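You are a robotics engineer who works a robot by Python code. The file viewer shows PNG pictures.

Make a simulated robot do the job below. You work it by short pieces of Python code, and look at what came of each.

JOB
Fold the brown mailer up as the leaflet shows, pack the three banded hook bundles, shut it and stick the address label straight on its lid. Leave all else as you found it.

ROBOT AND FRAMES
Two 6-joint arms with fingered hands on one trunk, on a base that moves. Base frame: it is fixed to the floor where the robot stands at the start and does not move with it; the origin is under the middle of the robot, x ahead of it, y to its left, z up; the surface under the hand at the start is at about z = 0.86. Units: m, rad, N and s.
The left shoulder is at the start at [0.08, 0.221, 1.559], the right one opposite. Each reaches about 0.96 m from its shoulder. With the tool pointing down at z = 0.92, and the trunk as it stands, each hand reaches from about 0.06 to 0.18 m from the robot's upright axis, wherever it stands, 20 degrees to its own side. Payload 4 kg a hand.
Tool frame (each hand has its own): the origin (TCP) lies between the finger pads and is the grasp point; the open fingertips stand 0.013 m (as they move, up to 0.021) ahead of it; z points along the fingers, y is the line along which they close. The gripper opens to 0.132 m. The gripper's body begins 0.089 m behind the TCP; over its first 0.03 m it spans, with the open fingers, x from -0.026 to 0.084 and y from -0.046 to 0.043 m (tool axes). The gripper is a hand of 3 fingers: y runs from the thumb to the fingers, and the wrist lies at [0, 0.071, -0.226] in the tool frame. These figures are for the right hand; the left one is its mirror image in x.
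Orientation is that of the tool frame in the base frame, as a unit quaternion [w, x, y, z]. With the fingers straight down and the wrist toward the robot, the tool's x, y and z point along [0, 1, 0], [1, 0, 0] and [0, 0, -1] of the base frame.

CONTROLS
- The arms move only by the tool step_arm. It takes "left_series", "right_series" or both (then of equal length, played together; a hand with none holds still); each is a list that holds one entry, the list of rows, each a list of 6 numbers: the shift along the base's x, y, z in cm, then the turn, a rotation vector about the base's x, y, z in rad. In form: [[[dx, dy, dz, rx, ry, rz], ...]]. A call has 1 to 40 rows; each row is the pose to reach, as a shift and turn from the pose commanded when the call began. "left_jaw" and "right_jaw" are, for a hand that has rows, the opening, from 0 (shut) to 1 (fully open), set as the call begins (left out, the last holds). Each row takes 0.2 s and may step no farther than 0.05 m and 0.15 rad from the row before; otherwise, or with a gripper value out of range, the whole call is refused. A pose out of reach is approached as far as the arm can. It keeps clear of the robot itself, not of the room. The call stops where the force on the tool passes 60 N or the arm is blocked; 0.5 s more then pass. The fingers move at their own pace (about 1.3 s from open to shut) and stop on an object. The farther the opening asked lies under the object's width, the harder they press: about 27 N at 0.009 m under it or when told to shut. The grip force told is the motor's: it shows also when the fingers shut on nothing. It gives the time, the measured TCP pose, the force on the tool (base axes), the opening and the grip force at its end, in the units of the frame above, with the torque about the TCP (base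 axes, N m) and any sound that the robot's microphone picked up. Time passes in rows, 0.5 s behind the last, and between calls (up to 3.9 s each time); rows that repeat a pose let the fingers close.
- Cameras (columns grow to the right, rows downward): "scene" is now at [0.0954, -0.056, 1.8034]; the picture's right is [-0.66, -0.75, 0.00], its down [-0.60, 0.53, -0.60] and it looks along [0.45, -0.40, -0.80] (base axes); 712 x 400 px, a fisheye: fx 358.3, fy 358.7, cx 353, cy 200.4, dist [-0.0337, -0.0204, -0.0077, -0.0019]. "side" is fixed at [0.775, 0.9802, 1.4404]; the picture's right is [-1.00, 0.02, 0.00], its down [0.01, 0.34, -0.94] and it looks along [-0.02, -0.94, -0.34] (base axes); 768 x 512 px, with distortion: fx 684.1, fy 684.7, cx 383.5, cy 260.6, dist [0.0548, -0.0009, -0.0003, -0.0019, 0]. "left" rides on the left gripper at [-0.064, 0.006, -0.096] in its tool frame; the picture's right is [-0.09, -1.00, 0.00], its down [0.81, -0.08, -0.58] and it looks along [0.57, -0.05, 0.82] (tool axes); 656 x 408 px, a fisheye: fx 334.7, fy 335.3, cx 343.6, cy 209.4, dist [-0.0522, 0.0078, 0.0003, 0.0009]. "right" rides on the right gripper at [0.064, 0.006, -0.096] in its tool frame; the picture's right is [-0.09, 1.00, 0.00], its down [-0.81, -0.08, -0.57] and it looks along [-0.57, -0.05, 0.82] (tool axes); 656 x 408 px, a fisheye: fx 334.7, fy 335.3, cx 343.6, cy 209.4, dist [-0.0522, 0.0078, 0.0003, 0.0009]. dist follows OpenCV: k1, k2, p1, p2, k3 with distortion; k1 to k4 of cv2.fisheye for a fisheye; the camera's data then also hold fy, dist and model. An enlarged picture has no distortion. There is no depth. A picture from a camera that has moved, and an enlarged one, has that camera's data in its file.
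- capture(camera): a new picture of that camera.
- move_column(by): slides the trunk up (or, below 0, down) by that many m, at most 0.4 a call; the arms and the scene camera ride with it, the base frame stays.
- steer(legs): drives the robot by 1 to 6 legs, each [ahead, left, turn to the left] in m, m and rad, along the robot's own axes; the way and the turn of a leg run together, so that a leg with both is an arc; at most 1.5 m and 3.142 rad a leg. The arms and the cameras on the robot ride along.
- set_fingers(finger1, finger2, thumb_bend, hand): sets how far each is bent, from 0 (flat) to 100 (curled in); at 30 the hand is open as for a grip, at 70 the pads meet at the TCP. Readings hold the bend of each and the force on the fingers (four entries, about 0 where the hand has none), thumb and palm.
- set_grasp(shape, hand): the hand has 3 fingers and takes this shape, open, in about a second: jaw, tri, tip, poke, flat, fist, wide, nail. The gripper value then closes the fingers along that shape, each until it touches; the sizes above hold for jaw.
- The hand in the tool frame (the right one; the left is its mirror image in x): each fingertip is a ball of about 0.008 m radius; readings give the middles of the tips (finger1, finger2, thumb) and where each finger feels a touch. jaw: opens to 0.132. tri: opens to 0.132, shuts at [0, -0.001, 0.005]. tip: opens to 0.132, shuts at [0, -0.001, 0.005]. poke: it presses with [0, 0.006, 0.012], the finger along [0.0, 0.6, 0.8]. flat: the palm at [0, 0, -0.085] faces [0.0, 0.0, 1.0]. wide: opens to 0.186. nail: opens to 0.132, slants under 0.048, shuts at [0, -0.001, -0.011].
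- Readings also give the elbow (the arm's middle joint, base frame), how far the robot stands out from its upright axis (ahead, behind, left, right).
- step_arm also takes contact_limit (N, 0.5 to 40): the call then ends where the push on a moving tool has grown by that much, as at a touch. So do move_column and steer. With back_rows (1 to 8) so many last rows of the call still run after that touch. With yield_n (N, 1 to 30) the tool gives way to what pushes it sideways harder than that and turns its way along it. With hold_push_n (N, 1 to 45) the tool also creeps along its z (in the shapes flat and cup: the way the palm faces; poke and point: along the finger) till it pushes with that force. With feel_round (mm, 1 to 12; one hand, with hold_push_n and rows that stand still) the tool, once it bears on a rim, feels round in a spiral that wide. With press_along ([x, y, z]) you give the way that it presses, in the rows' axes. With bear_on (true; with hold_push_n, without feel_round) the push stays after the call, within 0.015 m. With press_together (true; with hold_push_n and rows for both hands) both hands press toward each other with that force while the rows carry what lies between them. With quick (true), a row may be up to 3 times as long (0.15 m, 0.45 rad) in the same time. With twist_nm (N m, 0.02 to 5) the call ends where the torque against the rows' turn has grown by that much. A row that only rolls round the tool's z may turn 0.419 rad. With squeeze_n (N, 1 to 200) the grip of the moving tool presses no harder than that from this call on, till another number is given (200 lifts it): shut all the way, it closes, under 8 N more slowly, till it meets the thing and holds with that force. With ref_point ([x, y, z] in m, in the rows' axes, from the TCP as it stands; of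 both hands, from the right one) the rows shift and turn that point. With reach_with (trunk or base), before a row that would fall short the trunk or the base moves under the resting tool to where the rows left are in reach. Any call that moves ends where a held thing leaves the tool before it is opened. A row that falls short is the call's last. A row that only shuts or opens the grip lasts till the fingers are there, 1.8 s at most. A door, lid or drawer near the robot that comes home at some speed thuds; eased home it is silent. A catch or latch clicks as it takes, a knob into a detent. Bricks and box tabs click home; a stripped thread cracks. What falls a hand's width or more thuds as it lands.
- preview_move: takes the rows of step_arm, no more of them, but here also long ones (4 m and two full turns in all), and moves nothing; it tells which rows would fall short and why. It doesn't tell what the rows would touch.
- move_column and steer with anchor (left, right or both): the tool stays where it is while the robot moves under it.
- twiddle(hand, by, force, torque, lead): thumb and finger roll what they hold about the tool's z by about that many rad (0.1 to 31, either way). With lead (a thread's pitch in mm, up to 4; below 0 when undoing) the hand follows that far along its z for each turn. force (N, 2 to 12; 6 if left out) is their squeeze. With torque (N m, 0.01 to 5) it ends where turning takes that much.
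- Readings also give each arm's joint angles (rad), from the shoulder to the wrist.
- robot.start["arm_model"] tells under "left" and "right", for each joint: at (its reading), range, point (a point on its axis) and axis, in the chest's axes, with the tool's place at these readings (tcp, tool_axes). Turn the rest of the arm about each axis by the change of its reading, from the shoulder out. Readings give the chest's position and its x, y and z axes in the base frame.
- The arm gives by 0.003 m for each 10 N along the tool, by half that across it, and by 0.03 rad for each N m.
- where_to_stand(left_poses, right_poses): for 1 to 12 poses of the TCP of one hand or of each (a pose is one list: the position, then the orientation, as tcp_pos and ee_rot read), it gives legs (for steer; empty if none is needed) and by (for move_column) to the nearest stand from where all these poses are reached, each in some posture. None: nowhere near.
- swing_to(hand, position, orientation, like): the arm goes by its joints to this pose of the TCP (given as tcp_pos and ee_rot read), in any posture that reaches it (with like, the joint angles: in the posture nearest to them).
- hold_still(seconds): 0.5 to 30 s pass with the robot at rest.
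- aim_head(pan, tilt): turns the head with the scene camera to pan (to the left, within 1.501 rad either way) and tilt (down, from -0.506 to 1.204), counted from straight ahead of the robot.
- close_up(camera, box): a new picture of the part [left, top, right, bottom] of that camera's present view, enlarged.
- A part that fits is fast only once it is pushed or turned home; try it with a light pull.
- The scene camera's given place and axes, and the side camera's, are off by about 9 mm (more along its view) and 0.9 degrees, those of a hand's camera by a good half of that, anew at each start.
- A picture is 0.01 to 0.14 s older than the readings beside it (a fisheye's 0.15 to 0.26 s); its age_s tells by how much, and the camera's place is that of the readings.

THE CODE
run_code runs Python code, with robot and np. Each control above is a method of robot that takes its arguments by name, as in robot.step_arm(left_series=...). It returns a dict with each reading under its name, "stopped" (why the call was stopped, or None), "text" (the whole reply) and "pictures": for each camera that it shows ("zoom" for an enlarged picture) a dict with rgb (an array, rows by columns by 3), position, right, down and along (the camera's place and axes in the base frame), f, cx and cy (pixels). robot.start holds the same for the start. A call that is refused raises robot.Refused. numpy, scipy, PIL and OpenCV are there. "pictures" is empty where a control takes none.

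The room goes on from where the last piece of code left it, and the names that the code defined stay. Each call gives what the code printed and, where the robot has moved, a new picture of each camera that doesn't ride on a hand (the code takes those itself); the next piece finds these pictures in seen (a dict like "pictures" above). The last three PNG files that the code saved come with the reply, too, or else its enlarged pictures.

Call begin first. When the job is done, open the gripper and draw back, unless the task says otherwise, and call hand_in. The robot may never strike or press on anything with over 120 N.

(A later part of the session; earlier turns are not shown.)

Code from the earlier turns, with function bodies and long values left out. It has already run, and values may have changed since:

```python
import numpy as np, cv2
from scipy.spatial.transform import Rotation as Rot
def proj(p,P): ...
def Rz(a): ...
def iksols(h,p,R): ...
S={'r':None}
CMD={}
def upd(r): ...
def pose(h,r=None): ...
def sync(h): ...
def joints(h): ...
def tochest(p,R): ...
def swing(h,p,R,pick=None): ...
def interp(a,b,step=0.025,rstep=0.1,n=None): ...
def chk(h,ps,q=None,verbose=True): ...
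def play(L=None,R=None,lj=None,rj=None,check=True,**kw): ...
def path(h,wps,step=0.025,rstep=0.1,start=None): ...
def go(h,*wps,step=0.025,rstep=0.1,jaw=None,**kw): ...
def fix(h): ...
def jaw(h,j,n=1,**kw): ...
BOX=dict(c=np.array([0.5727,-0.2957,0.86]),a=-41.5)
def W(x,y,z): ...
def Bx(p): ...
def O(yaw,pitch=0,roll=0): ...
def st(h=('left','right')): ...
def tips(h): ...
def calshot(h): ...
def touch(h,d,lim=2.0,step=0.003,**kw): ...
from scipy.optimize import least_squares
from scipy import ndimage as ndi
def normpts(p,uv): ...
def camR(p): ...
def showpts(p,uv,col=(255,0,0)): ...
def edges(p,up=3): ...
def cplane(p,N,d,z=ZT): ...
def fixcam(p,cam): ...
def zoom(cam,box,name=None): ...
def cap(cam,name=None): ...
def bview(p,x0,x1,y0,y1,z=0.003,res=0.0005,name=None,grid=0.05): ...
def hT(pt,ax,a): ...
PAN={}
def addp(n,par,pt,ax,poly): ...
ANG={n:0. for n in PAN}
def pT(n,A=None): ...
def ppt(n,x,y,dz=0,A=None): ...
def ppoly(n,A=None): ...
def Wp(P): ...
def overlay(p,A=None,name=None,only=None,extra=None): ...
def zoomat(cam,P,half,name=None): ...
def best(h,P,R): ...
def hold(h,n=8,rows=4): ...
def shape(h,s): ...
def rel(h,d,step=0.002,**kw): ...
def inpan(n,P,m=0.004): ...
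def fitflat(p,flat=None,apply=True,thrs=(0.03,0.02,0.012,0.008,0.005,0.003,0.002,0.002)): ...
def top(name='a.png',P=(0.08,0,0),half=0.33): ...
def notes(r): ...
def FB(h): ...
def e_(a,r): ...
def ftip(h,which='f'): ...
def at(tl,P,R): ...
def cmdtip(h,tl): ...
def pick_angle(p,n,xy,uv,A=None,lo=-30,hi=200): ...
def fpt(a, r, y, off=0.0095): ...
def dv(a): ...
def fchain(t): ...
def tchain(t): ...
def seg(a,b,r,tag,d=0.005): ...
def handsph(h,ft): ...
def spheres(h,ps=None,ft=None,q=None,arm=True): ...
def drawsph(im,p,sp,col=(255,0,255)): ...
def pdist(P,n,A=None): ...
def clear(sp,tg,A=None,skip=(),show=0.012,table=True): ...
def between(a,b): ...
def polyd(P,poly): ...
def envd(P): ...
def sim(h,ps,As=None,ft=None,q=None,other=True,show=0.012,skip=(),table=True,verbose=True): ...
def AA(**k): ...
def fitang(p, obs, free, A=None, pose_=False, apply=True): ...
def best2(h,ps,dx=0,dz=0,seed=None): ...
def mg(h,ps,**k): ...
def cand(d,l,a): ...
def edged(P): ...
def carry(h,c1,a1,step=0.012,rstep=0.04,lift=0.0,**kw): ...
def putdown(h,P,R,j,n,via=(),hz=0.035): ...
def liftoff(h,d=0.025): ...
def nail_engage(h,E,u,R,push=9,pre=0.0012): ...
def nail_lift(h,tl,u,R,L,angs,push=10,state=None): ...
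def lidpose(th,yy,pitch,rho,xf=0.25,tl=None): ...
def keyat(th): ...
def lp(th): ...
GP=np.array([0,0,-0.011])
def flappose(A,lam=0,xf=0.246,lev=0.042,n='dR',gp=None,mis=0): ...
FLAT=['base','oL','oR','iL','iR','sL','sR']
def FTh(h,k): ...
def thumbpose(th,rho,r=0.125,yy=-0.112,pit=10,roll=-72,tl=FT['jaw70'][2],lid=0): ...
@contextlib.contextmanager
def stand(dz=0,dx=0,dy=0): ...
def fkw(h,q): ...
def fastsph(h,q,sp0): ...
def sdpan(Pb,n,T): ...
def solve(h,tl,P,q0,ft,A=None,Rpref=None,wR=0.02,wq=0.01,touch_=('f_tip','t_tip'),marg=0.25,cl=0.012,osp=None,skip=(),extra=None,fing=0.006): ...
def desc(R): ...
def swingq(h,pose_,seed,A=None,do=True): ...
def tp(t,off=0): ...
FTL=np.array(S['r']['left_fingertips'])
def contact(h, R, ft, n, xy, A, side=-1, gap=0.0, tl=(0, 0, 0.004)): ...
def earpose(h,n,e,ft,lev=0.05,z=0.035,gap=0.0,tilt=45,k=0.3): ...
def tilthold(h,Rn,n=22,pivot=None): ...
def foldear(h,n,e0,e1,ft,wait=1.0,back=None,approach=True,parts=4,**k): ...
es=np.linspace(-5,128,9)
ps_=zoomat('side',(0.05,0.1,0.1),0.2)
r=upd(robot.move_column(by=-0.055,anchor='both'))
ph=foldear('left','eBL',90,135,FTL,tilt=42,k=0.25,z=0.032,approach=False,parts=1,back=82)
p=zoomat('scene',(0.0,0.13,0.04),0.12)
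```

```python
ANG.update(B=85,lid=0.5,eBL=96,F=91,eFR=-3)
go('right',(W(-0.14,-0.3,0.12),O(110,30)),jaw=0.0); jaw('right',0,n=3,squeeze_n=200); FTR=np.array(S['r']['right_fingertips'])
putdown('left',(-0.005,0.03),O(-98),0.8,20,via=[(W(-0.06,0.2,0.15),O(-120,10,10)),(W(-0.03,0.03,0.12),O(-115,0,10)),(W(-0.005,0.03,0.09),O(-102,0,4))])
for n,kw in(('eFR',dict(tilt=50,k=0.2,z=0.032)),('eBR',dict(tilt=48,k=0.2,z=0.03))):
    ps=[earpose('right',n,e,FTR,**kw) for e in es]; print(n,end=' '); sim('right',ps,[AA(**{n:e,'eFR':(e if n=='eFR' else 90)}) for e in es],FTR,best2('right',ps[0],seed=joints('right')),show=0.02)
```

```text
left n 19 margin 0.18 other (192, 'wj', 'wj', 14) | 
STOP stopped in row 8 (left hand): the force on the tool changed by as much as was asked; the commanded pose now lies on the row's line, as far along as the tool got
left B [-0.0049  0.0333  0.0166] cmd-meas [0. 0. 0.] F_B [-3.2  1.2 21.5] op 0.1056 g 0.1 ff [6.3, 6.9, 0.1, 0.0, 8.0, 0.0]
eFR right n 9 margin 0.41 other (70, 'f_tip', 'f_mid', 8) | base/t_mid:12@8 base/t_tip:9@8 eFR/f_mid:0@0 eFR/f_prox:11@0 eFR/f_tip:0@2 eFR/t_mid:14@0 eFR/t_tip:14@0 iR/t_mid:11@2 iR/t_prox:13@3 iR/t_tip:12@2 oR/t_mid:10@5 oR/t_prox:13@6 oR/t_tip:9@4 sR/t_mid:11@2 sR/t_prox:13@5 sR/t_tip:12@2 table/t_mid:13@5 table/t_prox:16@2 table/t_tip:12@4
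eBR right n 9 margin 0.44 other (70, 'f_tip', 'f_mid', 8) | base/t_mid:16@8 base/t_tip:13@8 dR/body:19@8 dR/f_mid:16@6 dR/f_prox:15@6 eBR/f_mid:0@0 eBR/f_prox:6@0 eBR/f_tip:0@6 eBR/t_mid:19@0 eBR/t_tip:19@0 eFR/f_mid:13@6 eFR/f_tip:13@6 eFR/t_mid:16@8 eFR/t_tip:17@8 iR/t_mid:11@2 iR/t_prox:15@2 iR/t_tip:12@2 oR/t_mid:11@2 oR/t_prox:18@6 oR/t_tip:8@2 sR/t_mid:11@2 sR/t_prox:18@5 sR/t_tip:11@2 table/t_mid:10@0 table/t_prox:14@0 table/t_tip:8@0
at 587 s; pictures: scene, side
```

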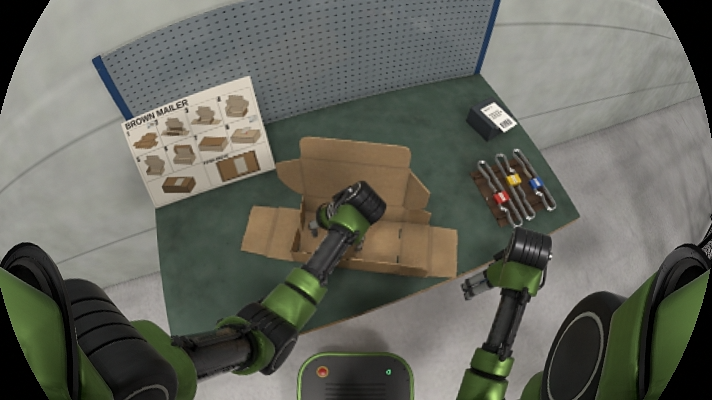

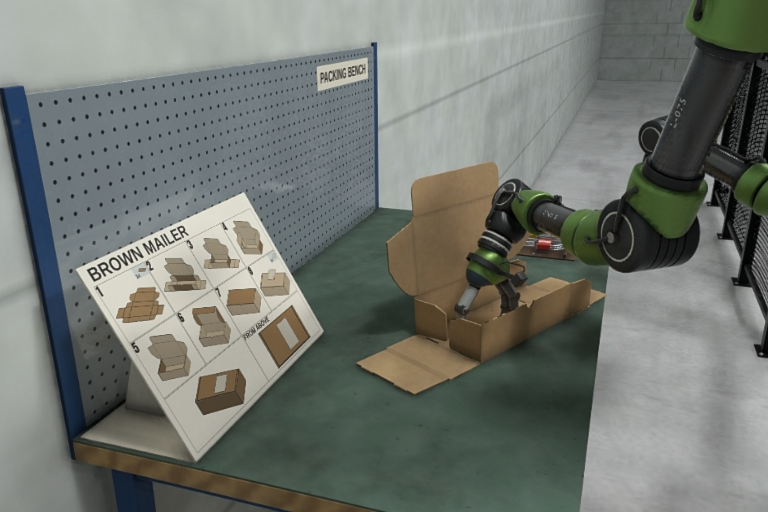

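```python
ph=foldear('right','eFR',-3,129,FTR,tilt=50,k=0.2,z=0.032); ANG['eFR']=90
if np.linalg.norm(FB('right'))<3:
    rel('right',[0,-0.07,0.02],step=0.02)
    ph=foldear('right','eBR',0,131,FTR,tilt=48,k=0.2,z=0.03,approach=[(W(0.03,-0.27,0.06),O(95,48))]); ANG['eBR']=90
    if np.linalg.norm(FB('right'))<3: rel('right',[0,-0.08,0.03],step=0.02)
p=zoomat('scene',(0.0,-0.13,0.04),0.12); overlay(p,name='b.png',only=['eFR','F','oR','eBR','base','B']);
ps_=zoomat('side',(0.03,0.1,0.13),0.26); overlay(ps_,name='a.png',only=['B','lid','tuck','dL','eBL','eFL','F','oL']);
```

```text
right n 10 margin 0.23 other (160, 'f_mid', 'f_mid', 9) | eFR/f_mid:9@8 eFR/f_tip:9@8
28 [-2.  -0.2  0.1] [0.0, 1.3, 0.1, 0.0, 0.1, 0.0]
67 [-0.6 -0.2 -0.5] [0.0, 0.9, 0.1, 0.1, 0.1, 0.1]
98 [ 0.6  0.  -0.4] [0.1, 0.9, 0.0, 0.1, 0.0, 0.0]
129 [ 0.5 -1.2  0. ] [1.2, 0.1, 0.0, 0.1, 0.0, 0.0]
right n 12 margin 0.32 other (157, 'elbow', 'wj', 11) | eBR/f_mid:9@10 eBR/f_prox:11@11 eBR/f_tip:10@10
31 [ 0.7  0.  -0.6] [0.9, 0.0, 0.1, 0.0, 0.0, 0.0]
69 [ 0.8 -1.2 -0.7] [0.8, 0.0, 0.0, 0.0, 0.0, 0.0]
100 [-0.4 -0.6  0.4] [0.8, 0.0, 0.1, 0.0, 0.0, 0.0]
131 [ 0.5 -2.5 -0.1] [0.1, 1.3, 0.0, 0.1, 0.0, 0.0]
at 619 s; pictures: scene, side, b.png, a.png
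```

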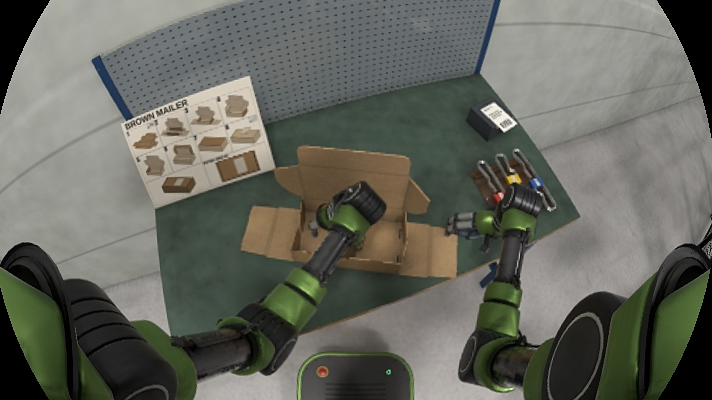

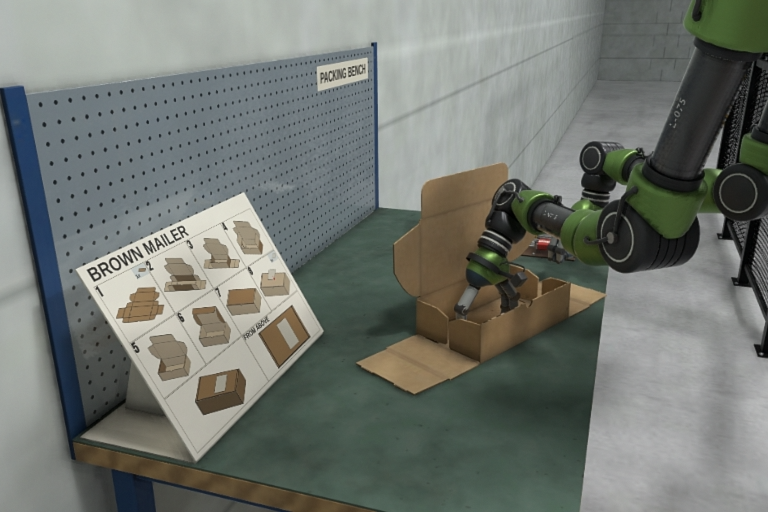

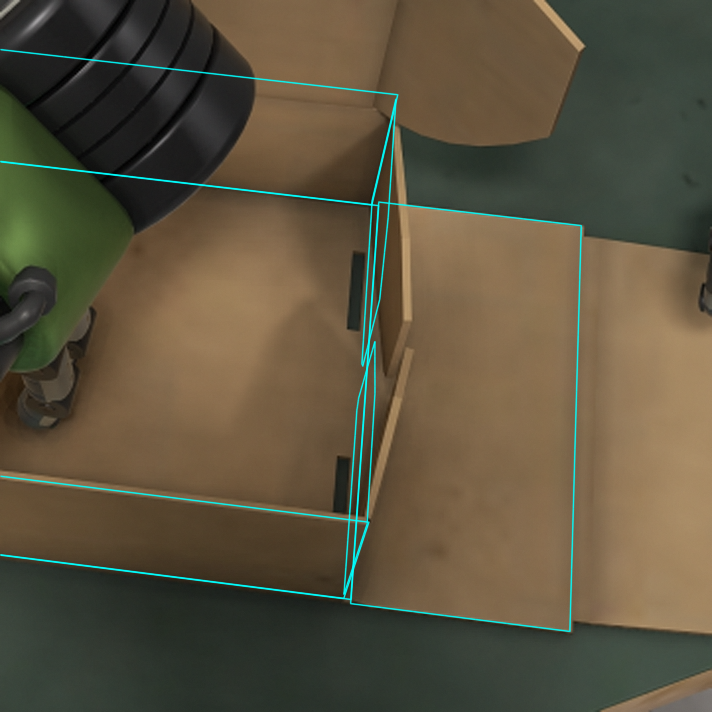

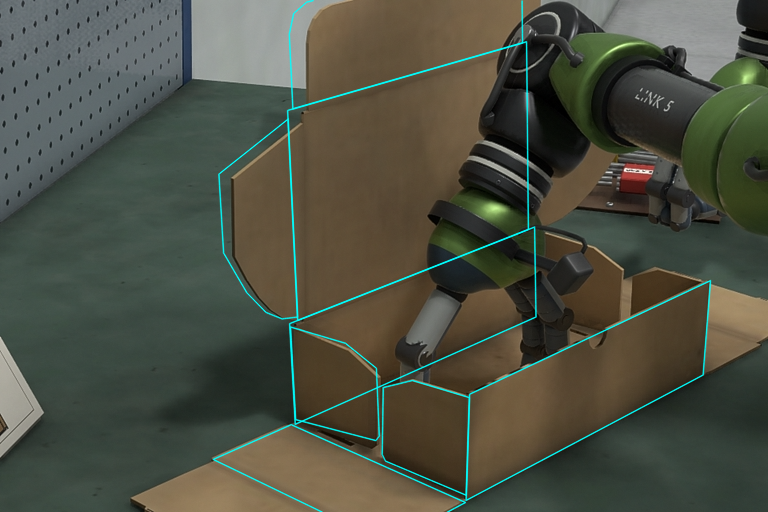

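```python
ANG.update(B=88,eFR=80,eBR=80)
def repush(h,n,e1,ft,**k):
    s=1 if n[2]=='L' else -1; p0=earpose(h,n,ANG[n],ft,gap=0.012,**k); ps=path(h,[(p0[0]+Rz(BOX['a'])@np.array([0,s*0.04,0.01]),p0[1]),p0],step=0.02); sim(h,ps,table=False)
    play(L=ps) if h=='left' else play(R=ps); fix(h)
    foldear(h,n,ANG[n]+5,e1,ft,approach=False,parts=1,back=80,**k); rel(h,[0,s*0.05,0.01],step=0.02)
repush('right','eBR',138,FTR,tilt=48,k=0.2,z=0.03); ANG['eBR']=90
repush('right','eFR',137,FTR,tilt=50,k=0.2,z=0.032); ANG['eFR']=90
rel('right',[0,-0.05,0.03],step=0.02)
p=zoomat('scene',(0.0,-0.13,0.04),0.12); overlay(p,name='b.png',only=['eFR','F','oR','eBR','base','B']);
```

```text
right n 5 margin 0.37 other (136, 'f_mid', 'f_mid', 4) | 
138 [-0.9 -1.   0.8] [0.0, 1.3, 0.1, 0.0, 0.1, 0.1]
right n 7 margin 0.36 other (136, 'f_mid', 'f_mid', 6) | 
137 [ 0.2 -1.   0.1] [1.3, 0.0, 0.0, 0.0, 0.1, 0.0]
at 639 s; pictures: scene, side, b.png
```

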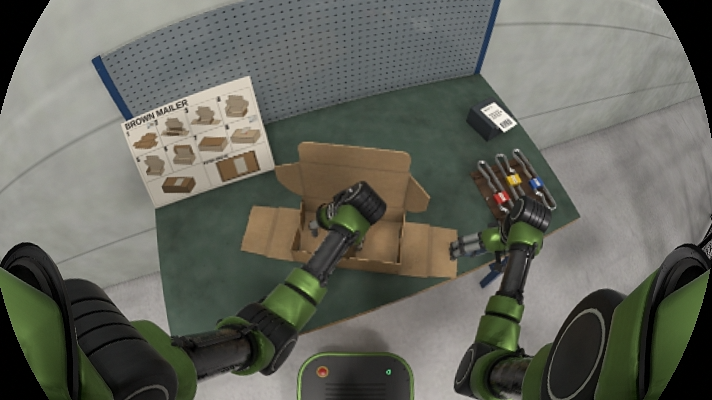

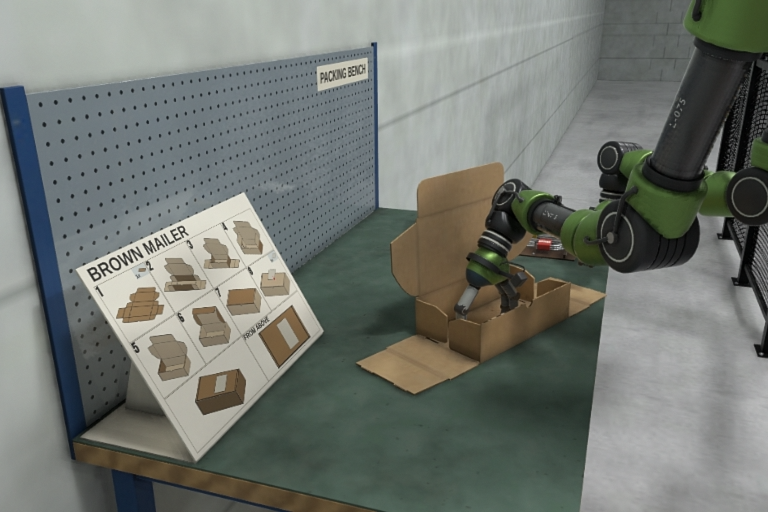

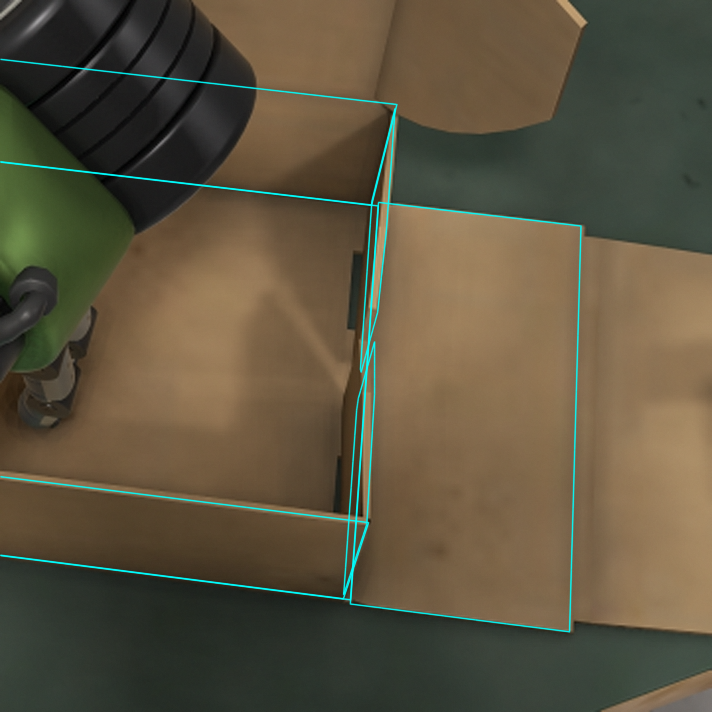

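```python
ANG.update(B=87.5,eFR=91,eBR=91)
liftoff('left',0.02); go('left',(W(-0.01,0.03,0.09),O(-104,0,4)),(W(-0.03,0.04,0.125),O(-115,0,10)),(W(-0.06,0.2,0.15),O(-120,10,10)),(W(-0.12,0.28,0.16),O(-130,10,5)))
r=upd(robot.move_column(by=0.055)); notes(r); sync('left'); sync('right')
p=top(P=(0.0,0,0.03),half=0.33); fitflat(p,FLAT,thrs=(0.005,0.003,0.002,0.002)); overlay(p,name='a.png')
swingq('left',(W(-0.12,0.28,0.2),O(130)),[0.3,-0.2,2.1,0.6,-1.6,2.2])
shape('left','nail'); jaw('left',0.31,n=3); TLL=ftip('left'); print(TLL)
RNL=O(90,-14); ps=path('left',[at(TLL,(-0.04,0.32,0.1),O(110,-10)),at(TLL,(-0.01,0.315,0.03),RNL)]); sim('left',ps)
```

```text
fit: shift [-0.0005 -0.0006] turn -0.10 inliers 0.75 rms 0.0006
swing left [ 0.291 -0.194  2.203 -0.168 -1.494 -2.679] -> [ 0.487  -0.127   2.1041  0.7226 -1.8278  1.9   ] {} (322, 'upper', 'upper')
left q [ 0.497 -0.134  2.108  0.728 -1.831  1.89 ] err [0.0005 0.0004 0.0003]
[ 0.0004  0.0292 -0.0116]
left n 10 margin 0.19 other (322, 'upper', 'upper', 0) |
at 655 s; pictures: scene, side, a.png
```

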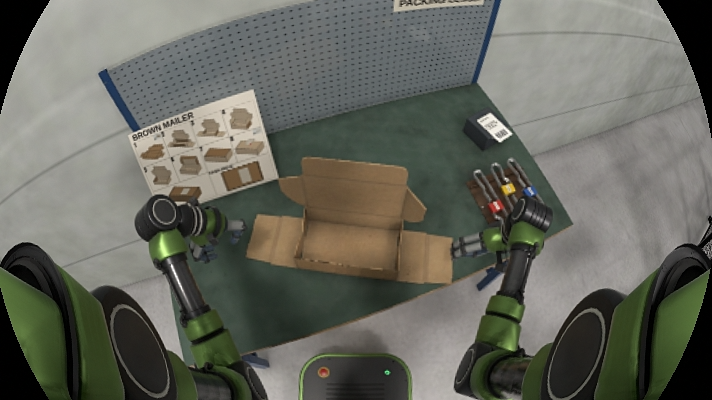

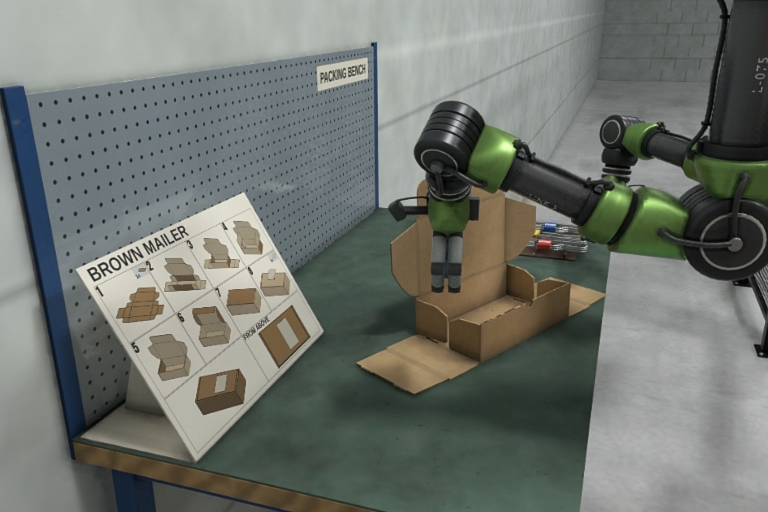

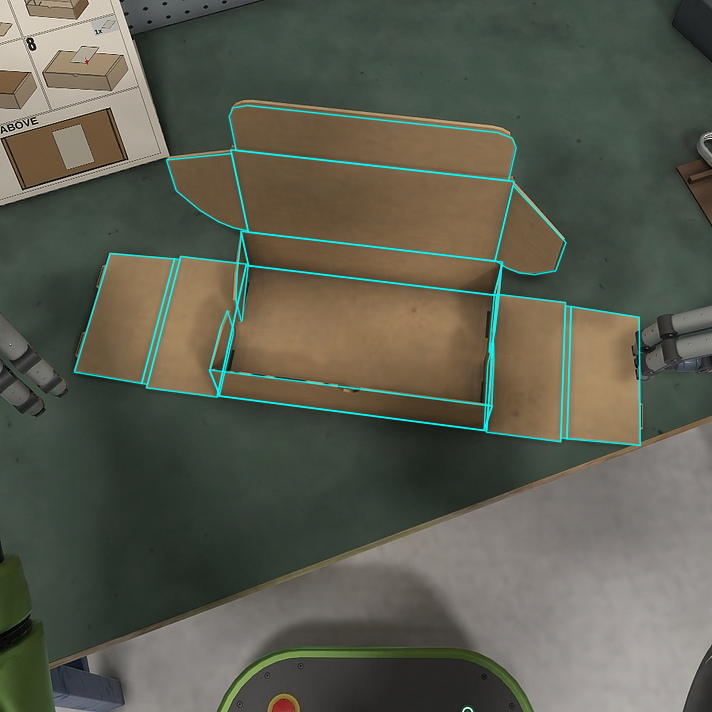

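```python
putdown('right',(-0.003,-0.04),O(98),0.8,24,via=[(W(-0.08,-0.27,0.16),O(120,15,-5)),(W(-0.05,-0.1,0.14),O(118,0,-10)),(W(-0.01,-0.04,0.10),O(104,0,-4))])
ps=path('left',[at(TLL,(-0.04,0.32,0.1),O(110,-10)),at(TLL,(0.0,0.315,0.03),RNL)]); play(L=ps)
TLL=nail_engage('left',(0.0,0.296),(0,-1),RNL,push=8); st()
cap('left','a.png');
```

```text
right n 21 margin 0.11 other (141, 'wj', 't_prox', 19) | 
STOP stopped in row 8 (right hand): the force on the tool changed by as much as was asked; the commanded pose now lies on the row's line, as far along as the tool got
right B [-0.0027 -0.0394  0.0159] cmd-meas [0. 0. 0.] F_B [-4.3 -5.4 22.7] op 0.1055 g 0.0 ff [8.0, 8.2, 0.0, 0.1, 7.1, 0.0]
STOP stopped in row 7 (left hand): the force on the tool changed by as much as was asked; the commanded pose now lies on the row's line, as far along as the tool got
[[ 0.0125  0.3155  0.0068]
 [-0.0122  0.3149  0.008 ]] [-0.4536  0.5425  3.6   ]
0 push 2.2 Fz 6.2 [0.002  0.3072 0.0069]
1 push 2.3 Fz 4.7 [0.0016 0.3075 0.0076]
2 push 1.4 Fz 5.6 [0.002  0.3044 0.0076]
3 push 1.8 Fz 6.3 [0.0003 0.3032 0.0072]
4 push 3.7 Fz 8.7 [-0.0008  0.3037  0.0089]
5 push 5.1 Fz 7.6 [-0.0005  0.3017  0.0088]
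6 push 7.8 Fz 6.0 [0.     0.3002 0.0078]
7 push 11.8 Fz 5.3 [0.0002 0.3    0.0078]
left B [0.0007 0.2684 0.0043] cmd-meas [-0.0004 -0.0048 -0.002 ] F_B [-2.2 11.8  5.3] op 0.0423 g 0.1 ff [5.0, 9.5, 0.0, 0.0, 0.0, 0.0]
right B [-0.0015 -0.0378  0.0158] cmd-meas [-0.0012 -0.0016  0.0001] F_B [-4.1 -6.3 22.4] op 0.1032 g 0.4 ff [8.3, 8.3, 0.0, 0.0, 6.3, 0.1]
at 677 s; pictures: scene, side, a.png
```

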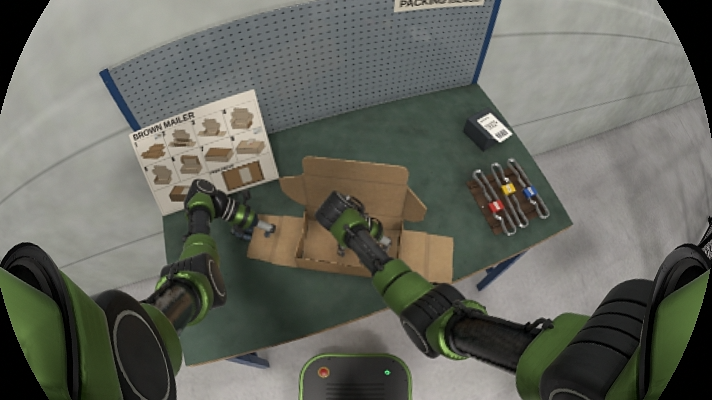

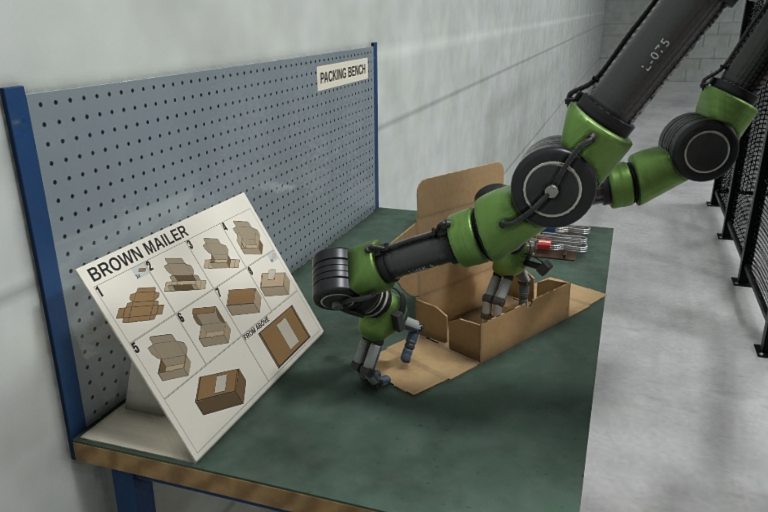

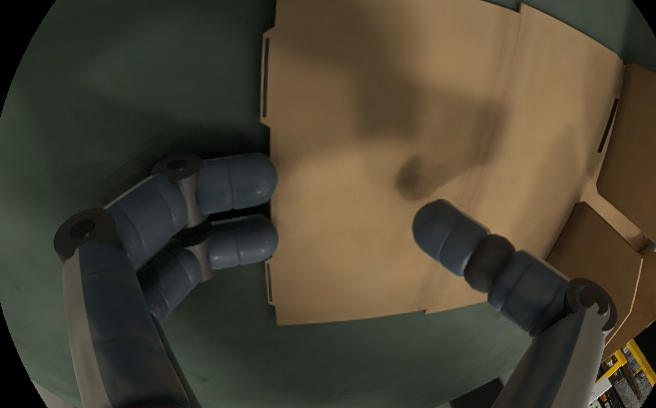

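```python
sttL=nail_lift('left',TLL,(0,-1),RNL,0.077,(4,9,16,25,35,46,58,70),push=10)
ps_=zoomat('side',(-0.04,0.23,0.03),0.08,'a.png'); cap('left','b.png');
```

```text
4 radial 12.8 tangential -1.8 [0.0001 0.2998 0.0137]
9 radial 14.9 tangential -0.6 [-0.0003  0.3013  0.0216]
16 radial 11.4 tangential -0.8 [0.0013 0.2987 0.0305]
25 radial 6.0 tangential -0.9 [0.0003 0.2945 0.0412]
35 radial 9.0 tangential -2.0 [0.0015 0.2886 0.0503]
46 radial 10.8 tangential -1.9 [0.0008 0.2785 0.064 ]
58 radial 8.7 tangential -1.4 [0.0008 0.2637 0.0744]
70 radial 7.5 tangential -1.0 [-0.0005  0.2492  0.0807]
at 685 s; pictures: scene, side, a.png, b.png
```

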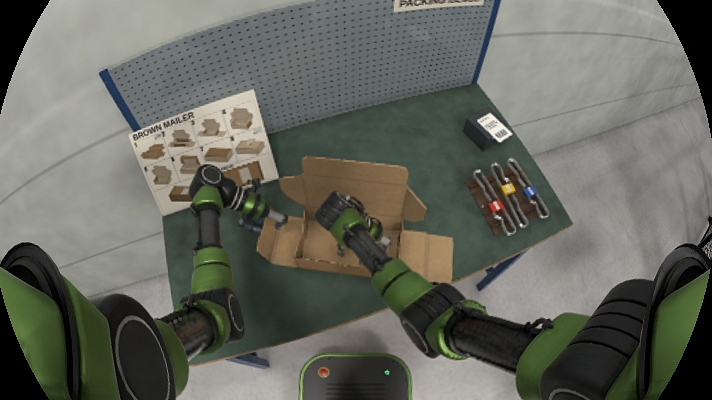

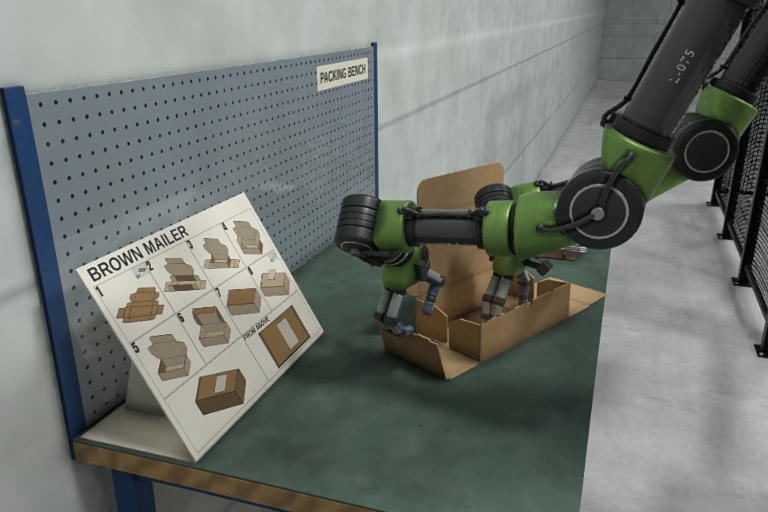

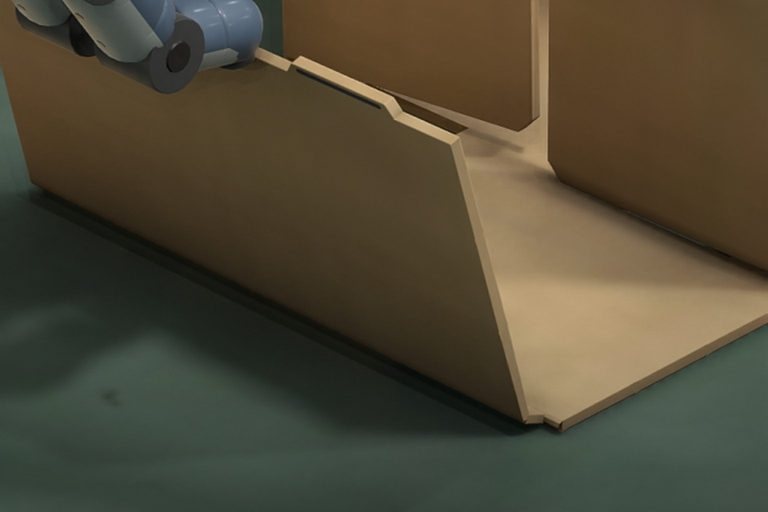

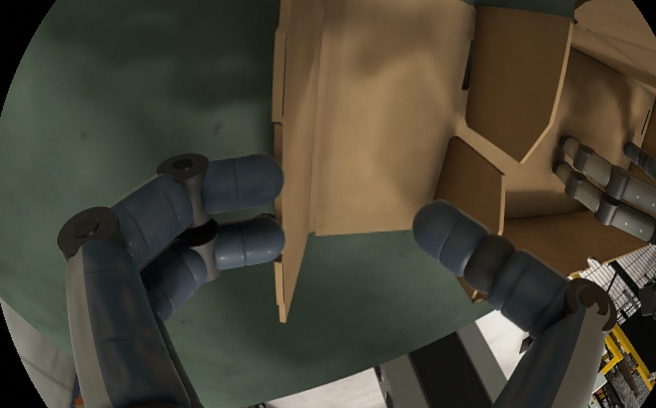

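```python
sttL['rr']+=0.002
nail_lift('left',TLL,(0,-1),RNL,0.077,(55,42),push=4,state=sttL)
rel('left',[0,0.012,0.008],step=0.006); rel('left',[0,0.035,0.0],step=0.012)
ps_=zoomat('side',(-0.04,0.24,0.02),0.08); overlay(ps_,AA(sL=10,iL=10),name='a.png',only=['oL','sL','iL']); ph=cap('left'); overlay(ph,AA(sL=10,iL=10),name='b.png',only=['oL','sL','iL']);
```

```text
55 radial 7.1 tangential -0.8 [0.0001 0.2666 0.0711]
42 radial 4.8 tangential -0.4 [0.0007 0.2806 0.0614]
at 689 s; pictures: scene, side, a.png, b.png
```

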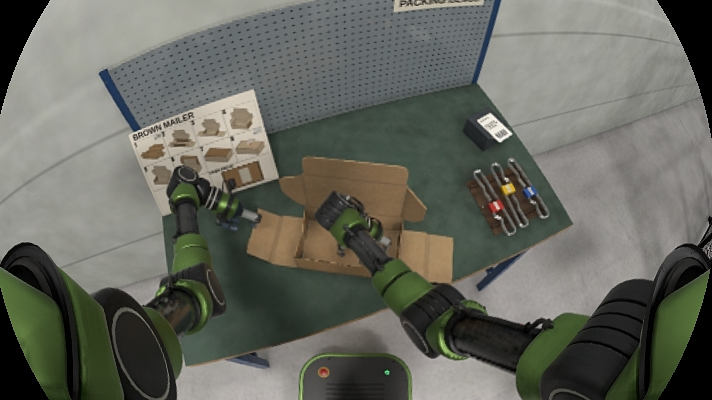

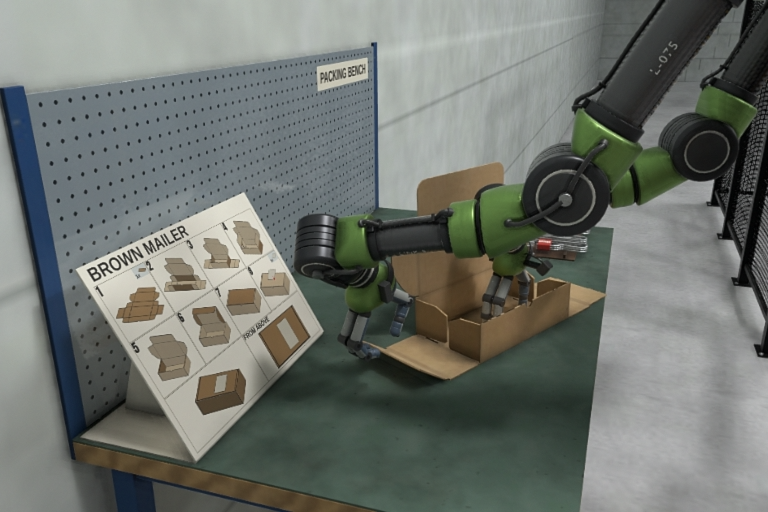

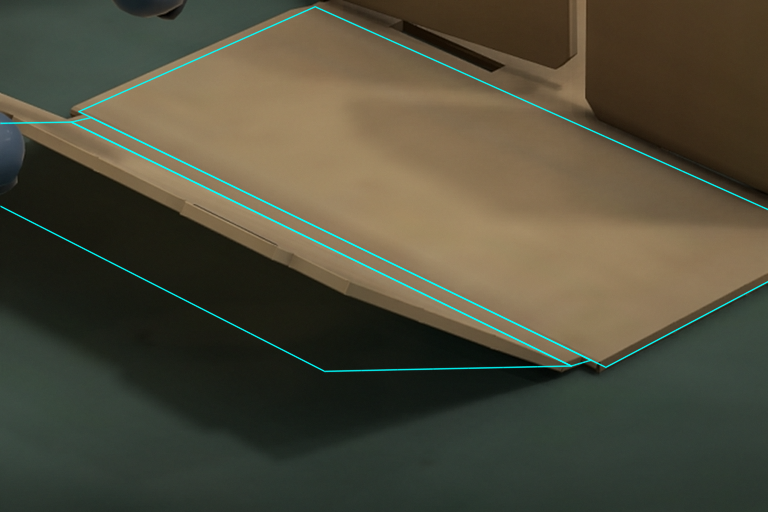

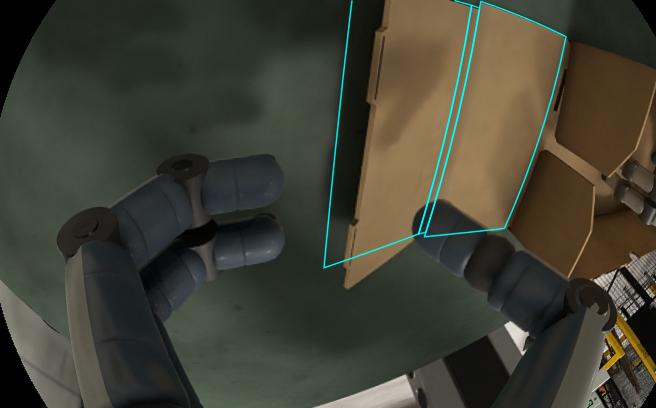

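```python
def SA(sd,o,rho,**k): return AA(**{'o'+sd:o,'s'+sd:rho/2,'i'+sd:rho/2},**k)
ANG.update(SA('L',0,36))
def sidept(sd,o,rho,lev,off=0.0,x=0.0):
    s=1 if sd=='L' else -1; return ppt('i'+sd,x,s*(0.2222+lev),-off,SA(sd,o,rho))
def nailft(h,j): 
    y_=max(0.0095,0.008+0.066*j); return np.array([[0.012,y_,-0.011],[-0.012,y_,-0.011],[0,-y_,-0.012]])*([-1,1,1] if h=='left' else 1)
X0=-0.022
seqA=[(0,28,-16),(0,36,-18),(0,45,-20),(0,55,-22),(0,64,-24)]
psA=[at(TLL,sidept('L',o,r_,0.052,0.0097,X0),O(90,pt)) for o,r_,pt in seqA]
app=path('left',[at(TLL,(X0,0.31,0.03),RNL),at(TLL,sidept('L',0,28,0.052,0.0097,X0)+[0,0.025,0],RNL),psA[0]],step=0.012)
sim('left',app); sim('left',psA,[SA('L',o,max(r_,36)) for o,r_,_ in seqA])
seqB=[(0,64,-24),(10,58,-22),(20,52,-20),(32,46,-17),(44,40,-13),(56,37,-8),(68,36,-2)]
psB=[at(GP,sidept('L',o,r_,0.052,0,X0),O(90,pt)) for o,r_,pt in seqB]
sim('left',psB,[SA('L',o,r_) for o,r_,_ in seqB],nailft('left',0),show=0.02);
```

```text
left n 9 margin 0.14 other (159, 't_prox', 'wj', 8) | iL/f_prox:11@8 iL/f_tip:7@8 iL/t_tip:5@4 table/f_mid:8@7 table/f_tip:9@7
left n 5 margin 0.13 other (125, 't_prox', 'wj', 4) | iL/f_mid:7@1 iL/f_prox:11@0 iL/f_tip:-1@1 table/f_mid:8@0 table/f_tip:9@0
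left n 7 margin 0.10 other (24, 'body', 'wj', 6) | iL/f_mid:15@6 iL/f_tip:0@0 iL/t_mid:9@6 iL/t_tip:-1@6
at 689 s; pictures: none, as the robot has not moved
```

```python
play(L=app); fix('left'); play(L=path('left',psA[1:],step=0.006),contact_limit=6); print(FB('left'),tips('left')[0])
def closeon(h,tgt,sq=20):
    cur=CMD[h]; ft0=cur[0]+cur[1]@ftip(h); ft1=tgt[0]+tgt[1]@np.array([0,0.0095,-0.011]); rv=Rot.from_matrix(tgt[1]@cur[1].T).as_rotvec()
    for t,j in((0.34,0.21),(0.67,0.11),(1.0,0.0)):
        Rr=Rot.from_rotvec(rv*t).as_matrix()@cur[1]; tl=np.array([0,max(0.0095,0.008+0.066*j),-0.011])
        go(h,(ft0+(ft1-ft0)*t-Rr@tl,Rr),jaw=j,step=0.004,squeeze_n=sq)
    jaw(h,0,n=3); st(h)
closeon('left',psB[0])
seqB=[(0,64,-24),(10,58,-22),(20,52,-20),(32,46,-17),(44,41,-13),(54,38,-9),(64,36,-5)]
psB=[at(GP,sidept('L',o,r_,0.052,0,X0),O(90,pt)) for o,r_,pt in seqB]
for part in(psB[1:3],psB[3:5],psB[5:]):
    r=play(L=path('left',part,step=0.008),contact_limit=10); print(FB('left').round(1),r['left_opening'],r['left_finger forces'])
    if r['stopped']: break
ps_=zoomat('side',(-0.02,0.18,0.06),0.13); overlay(ps_,SA('L',64,36),name='a.png',only=['oL','sL','iL']); ph=cap('left'); overlay(ph,SA('L',64,36),name='b.png',only=['oL','sL','iL']);
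```

```text
[ 0.4902  1.4421 -0.7   ] [-0.0087  0.2519  0.0481]
left B [-0.0231  0.2395  0.0429] cmd-meas [ 0.0011  0.     -0.0014] F_B [ 0.2  1.1 -0.6] op 0.0031 g 19.8 ff [7.5, 5.8, 0.0, 0.0, 12.8, 0.1]
[ 0.4 -1.5 -2.5] 0.0012 [7.7, 6.7, 0.0, 0.0, 13.9, 0.0]
[ 0.8 -2.7 -7.9] 0.0006 [7.5, 6.1, 0.1, 0.0, 14.1, 0.1]
[  1.2  -0.4 -11.8] 0.0 [7.4, 5.8, 0.1, 0.0, 13.3, 0.0]
at 704 s; pictures: scene, side, a.png, b.png
```

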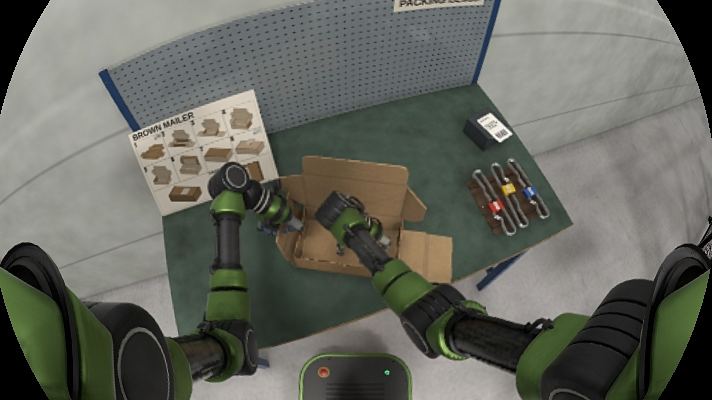

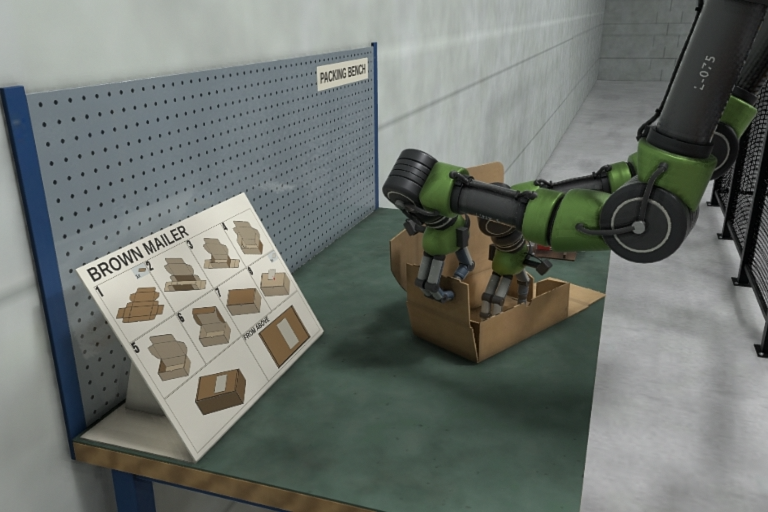

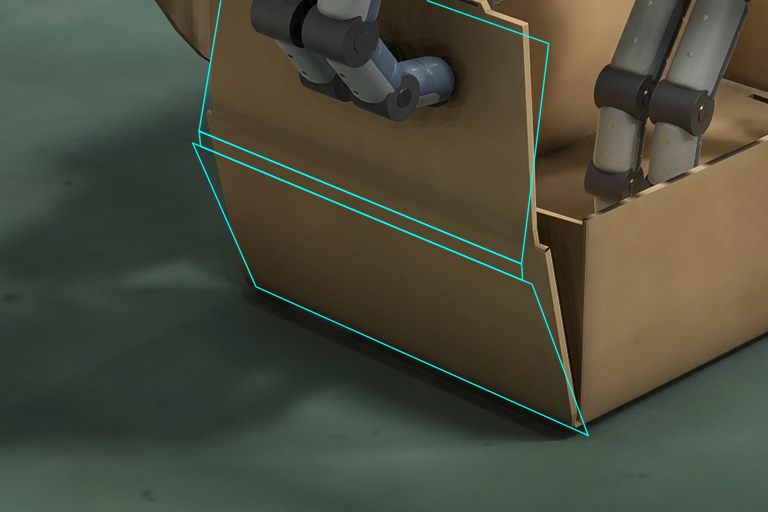

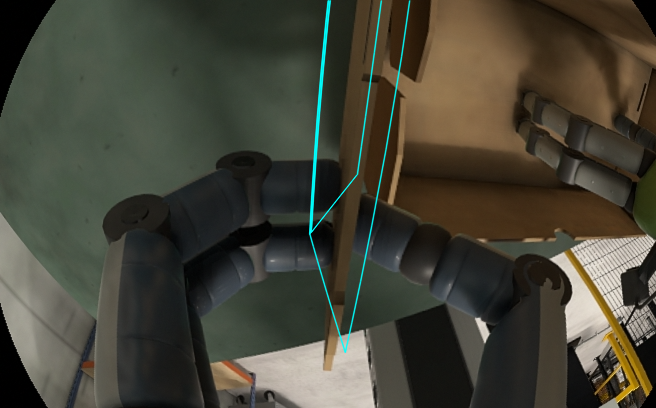

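```python
rel('left',[0,0.002,-0.008],step=0.004); print(FB('left'))
go('left',at(GP,sidept('L',55,24,0.044,0,X0),O(90,-12)),step=0.008); print(FB('left'))
jaw('left',0.4,n=3); p0,R0=CMD['left']; go('left',(p0-R0[:,2]*0.05+Rz(BOX['a'])@[0,0.012,0],R0),step=0.012,check=False); st('left')
ps_=zoomat('side',(-0.02,0.18,0.06),0.13); overlay(ps_,SA('L',45,24),name='a.png',only=['oL','sL','iL','F']);
```

```text
[ 0.0889  0.996  -1.2   ]
[-0.7352 -2.1632 -6.6   ]
left B [-0.023   0.2164  0.1517] cmd-meas [ 0.001  -0.0017 -0.0013] F_B [0.6 0.  0.7] op 0.0528 g 0.1 ff [0.0, 0.0, 0.1, 0.0, 0.0, 0.2]
at 711 s; pictures: scene, side, a.png
```

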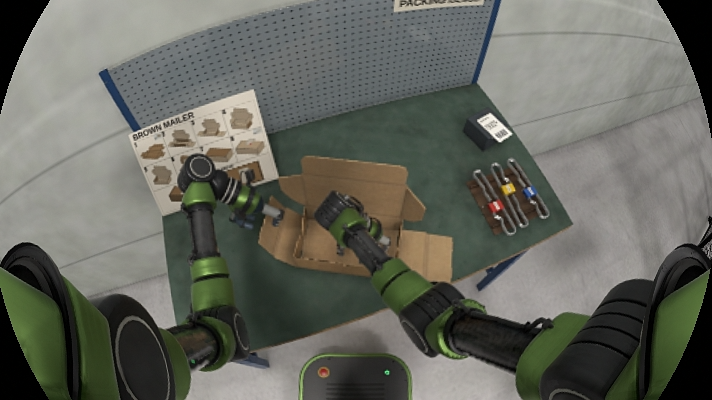

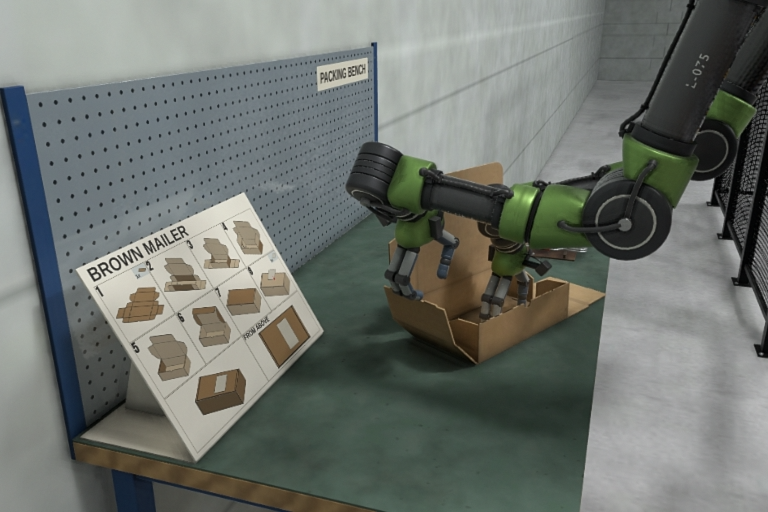

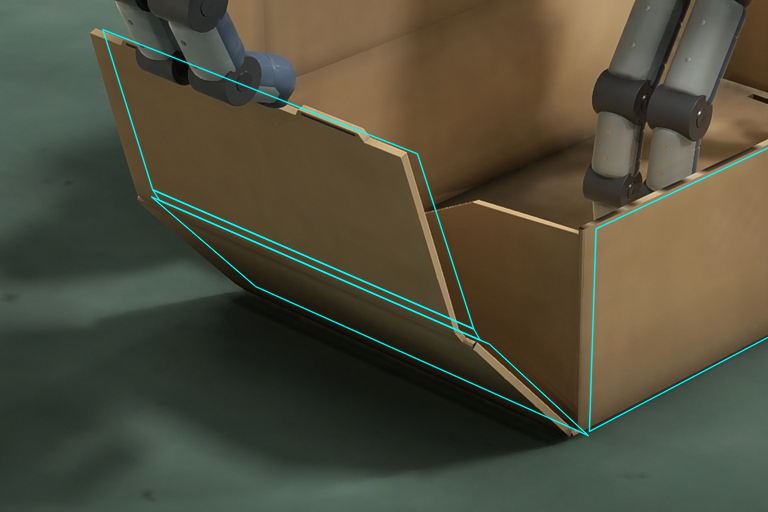

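```python
ANG.update(SA('L',45,24))
go('left',(W(-0.03,0.25,0.19),O(110,-5)),(W(-0.14,0.31,0.2),O(135,0)))
shape('left','jaw'); jaw('left',0.0,n=3,squeeze_n=200)
SIDEOFF=np.zeros(3)
_fixcam=fixcam
def sideshift(q,off):
    q=dict(q); R=Rz(off[2]); c_=np.array([0.55,-0.22,0]); q['position']=R@(q['position']-c_)+c_+[off[0]/1000,off[1]/1000,0]
    for k in('right','down','along'): q[k]=R@q[k]
    return q
def fixcam(p,cam):
    if p.get('fixed'): return p
    q=_fixcam(p,cam); q['camname']=cam
    return sideshift(q,SIDEOFF) if cam=='side' else q
def setang(A,n,v):
    if n[0]=='r' and len(n)==2: A['s'+n[1]]=A['i'+n[1]]=v/2
    else: A[n]=v
def getang(A,n): return A['s'+n[1]]+A['i'+n[1]] if (n[0]=='r' and len(n)==2) else A[n]
def edgepts():
    out={}
    for n in PAN:
        P=PAN[n][3]; E=np.vstack([np.linspace(P[i],P[(i+1)%len(P)],max(2,int(np.linalg.norm(P[i]-P[(i+1)%len(P)])/0.006)))[:-1] for i in range(len(P))])
        out[n]=np.vstack([E+[0,0,0.0015],E-[0,0,0.0015]])
    return out
EP=edgepts()
def allpts(A): return np.vstack([EP[n]@pT(n,A)[:3,:3].T+pT(n,A)[:3,3] for n in PAN])
def silfit(pics,free=(),pose_=True,side=False,rad=(14,9,6,4,3),name=None,verbose=True):
    global SIDEOFF
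    A=dict(ANG); c0,a0=BOX['c'].copy(),BOX['a']; x=np.array([getang(A,n) for n in free]+[0.]*6); x0=x.copy(); nf=len(free)
    def model(x):
        for n,v in zip(free,x): setang(A,n,v)
        return allpts(A)@Rz(a0+x[nf+2]).T+c0+[x[nf]/1000,x[nf+1]/1000,0]
    cam=lambda p,x:(sideshift(p,x[nf+3:]) if p.get('camname')=='side' else p)
    pre=[]
    for p in pics:
        im=cv2.GaussianBlur(np.asarray(p['rgb']).astype(np.float32),(0,0),0.7); cd=(im[...,0]-im[...,1])/(im[...,0]+im[...,1]+8)
        m=np.zeros(cd.shape,np.uint8)
        for h in('left','right'):
            sp=spheres(h)[0]; dd=(sp[:,:3]-p['position'])@p['along']; sp,dd=sp[dd>0.02],dd[dd>0.02]
            for (u,v),s_,d in zip(proj(p,sp[:,:3]),sp,dd):
                if abs(u)<4000 and abs(v)<4000: cv2.circle(m,(int(u),int(v)),int((s_[3]+0.004)*p['f']/d)+4,1,-1)
        pre.append((cd,im[...,0]-im[...,1],m))
    for R_ in rad:
        Pw=model(x); M=[]
        for p,(cd,df,rm) in zip(pics,pre):
            pc=cam(p,x); uv=proj(pc,Pw); H,Wd=cd.shape; mk=np.zeros((H*2,Wd*2),np.uint8); i0=0
            for n in PAN:
                k=len(EP[n]); cv2.fillConvexPoly(mk,cv2.convexHull(np.round((uv[i0:i0+k]*2+0.5)*16).astype(np.int32)),1,shift=4); i0+=k
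            mk=cv2.morphologyEx(mk,cv2.MORPH_CLOSE,np.ones((5,5))); sd=(ndi.distance_transform_edt(mk)-ndi.distance_transform_edt(1-mk))/2; sg=ndi.gaussian_filter(sd,3)
            ok=(uv[:,0]>R_+6)&(uv[:,1]>R_+6)&(uv[:,0]<Wd-R_-6)&(uv[:,1]<H-R_-6); idx=np.where(ok)[0]
            g=lambda a,q:ndi.map_coordinates(a,[q[...,1],q[...,0]],order=1)
            idx=idx[(g(sd,uv[idx]*2+0.5)<0.9)&(g(rm.astype(float),uv[idx])==0)]; q=uv[idx]*2+0.5
            nr=-np.c_[g(sg,q+[2,0])-g(sg,q-[2,0]),g(sg,q+[0,2])-g(sg,q-[0,2])]; nn=np.linalg.norm(nr,axis=1); idx,nr=idx[nn>1.5],nr[nn>1.5]/nn[nn>1.5,None]
            ts=np.arange(-R_-3,R_+3.01,0.5); Q=uv[idx][:,None]+nr[:,None]*ts[None,:,None]; C=g(cd,Q); keep=[];T=[]
            for j in range(len(idx)):
                c_=C[j]; cand=[k for k in range(6,len(ts)-7) if c_[k-5]>0.05 and c_[k+6]<0.025 and c_[k]>=0.5*(c_[k-5]+c_[k+6])>c_[k+1]]
                if cand:
                    k=min(cand,key=lambda k:abs(ts[k])); keep.append(j); T.append(ts[k]+0.25)
            keep=np.array(keep,int); M.append((p,idx[keep],nr[keep],uv[idx[keep]]+nr[keep]*np.array(T)[:,None]))
        w=np.r_[[0.05]*nf,[0.02 if pose_ else 1e3]*3,[0.05 if side else 1e3]*3]
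        def f(x,raw=False):
            Pw=model(x); e=[((proj(cam(p,x),Pw[i])-t)*n).sum(1) for p,i,n,t in M if len(i)]
            return e if raw else np.r_[np.concatenate(e),(x-x0)*w]
        x=least_squares(f,x,loss='cauchy',f_scale=max(1.0,R_/4),max_nfev=12).x
    e=f(x,True); model(x); ANG.update(A); d=Rz(a0).T@np.r_[x[nf:nf+2],0]
    BOX['c']=c0+[x[nf]/1000,x[nf+1]/1000,0]; BOX['a']=a0+x[nf+2]; SIDEOFF=SIDEOFF+x[nf+3:]
    if verbose: print('fit',{n:round(float(v),1) for n,v in zip(free,x)},'shift mm',d[:2].round(1),'turn %.2f'%x[nf+2],'side',x[nf+3:].round(1),[(len(k),round(float(np.median(np.abs(k))),2)) for k in e])
    if name:
        for p,nm in zip(pics,name):
            if nm: overlay(cam(p,x),name=nm)
p=top(P=(0.0,0,0.05),half=0.33); ps_=zoomat('side',(0.0,0.03,0.12),0.33)
silfit([p,ps_],free=('B','lid','oL','rL','dR','F','dL','tuck'),side=True,name=('a.png','b.png'))
```

```text
fit {'B': 87.4, 'lid': -1.1, 'oL': 44.1, 'rL': 24.8, 'dR': 38.8, 'F': 85.6, 'dL': 0.2, 'tuck': 0.5} shift mm [2.4 2.2] turn -0.05 side [-0.2 -0.1  0.1] [(263, 0.27), (216, 0.26)]
at 720 s; pictures: scene, side, a.png, b.png
```

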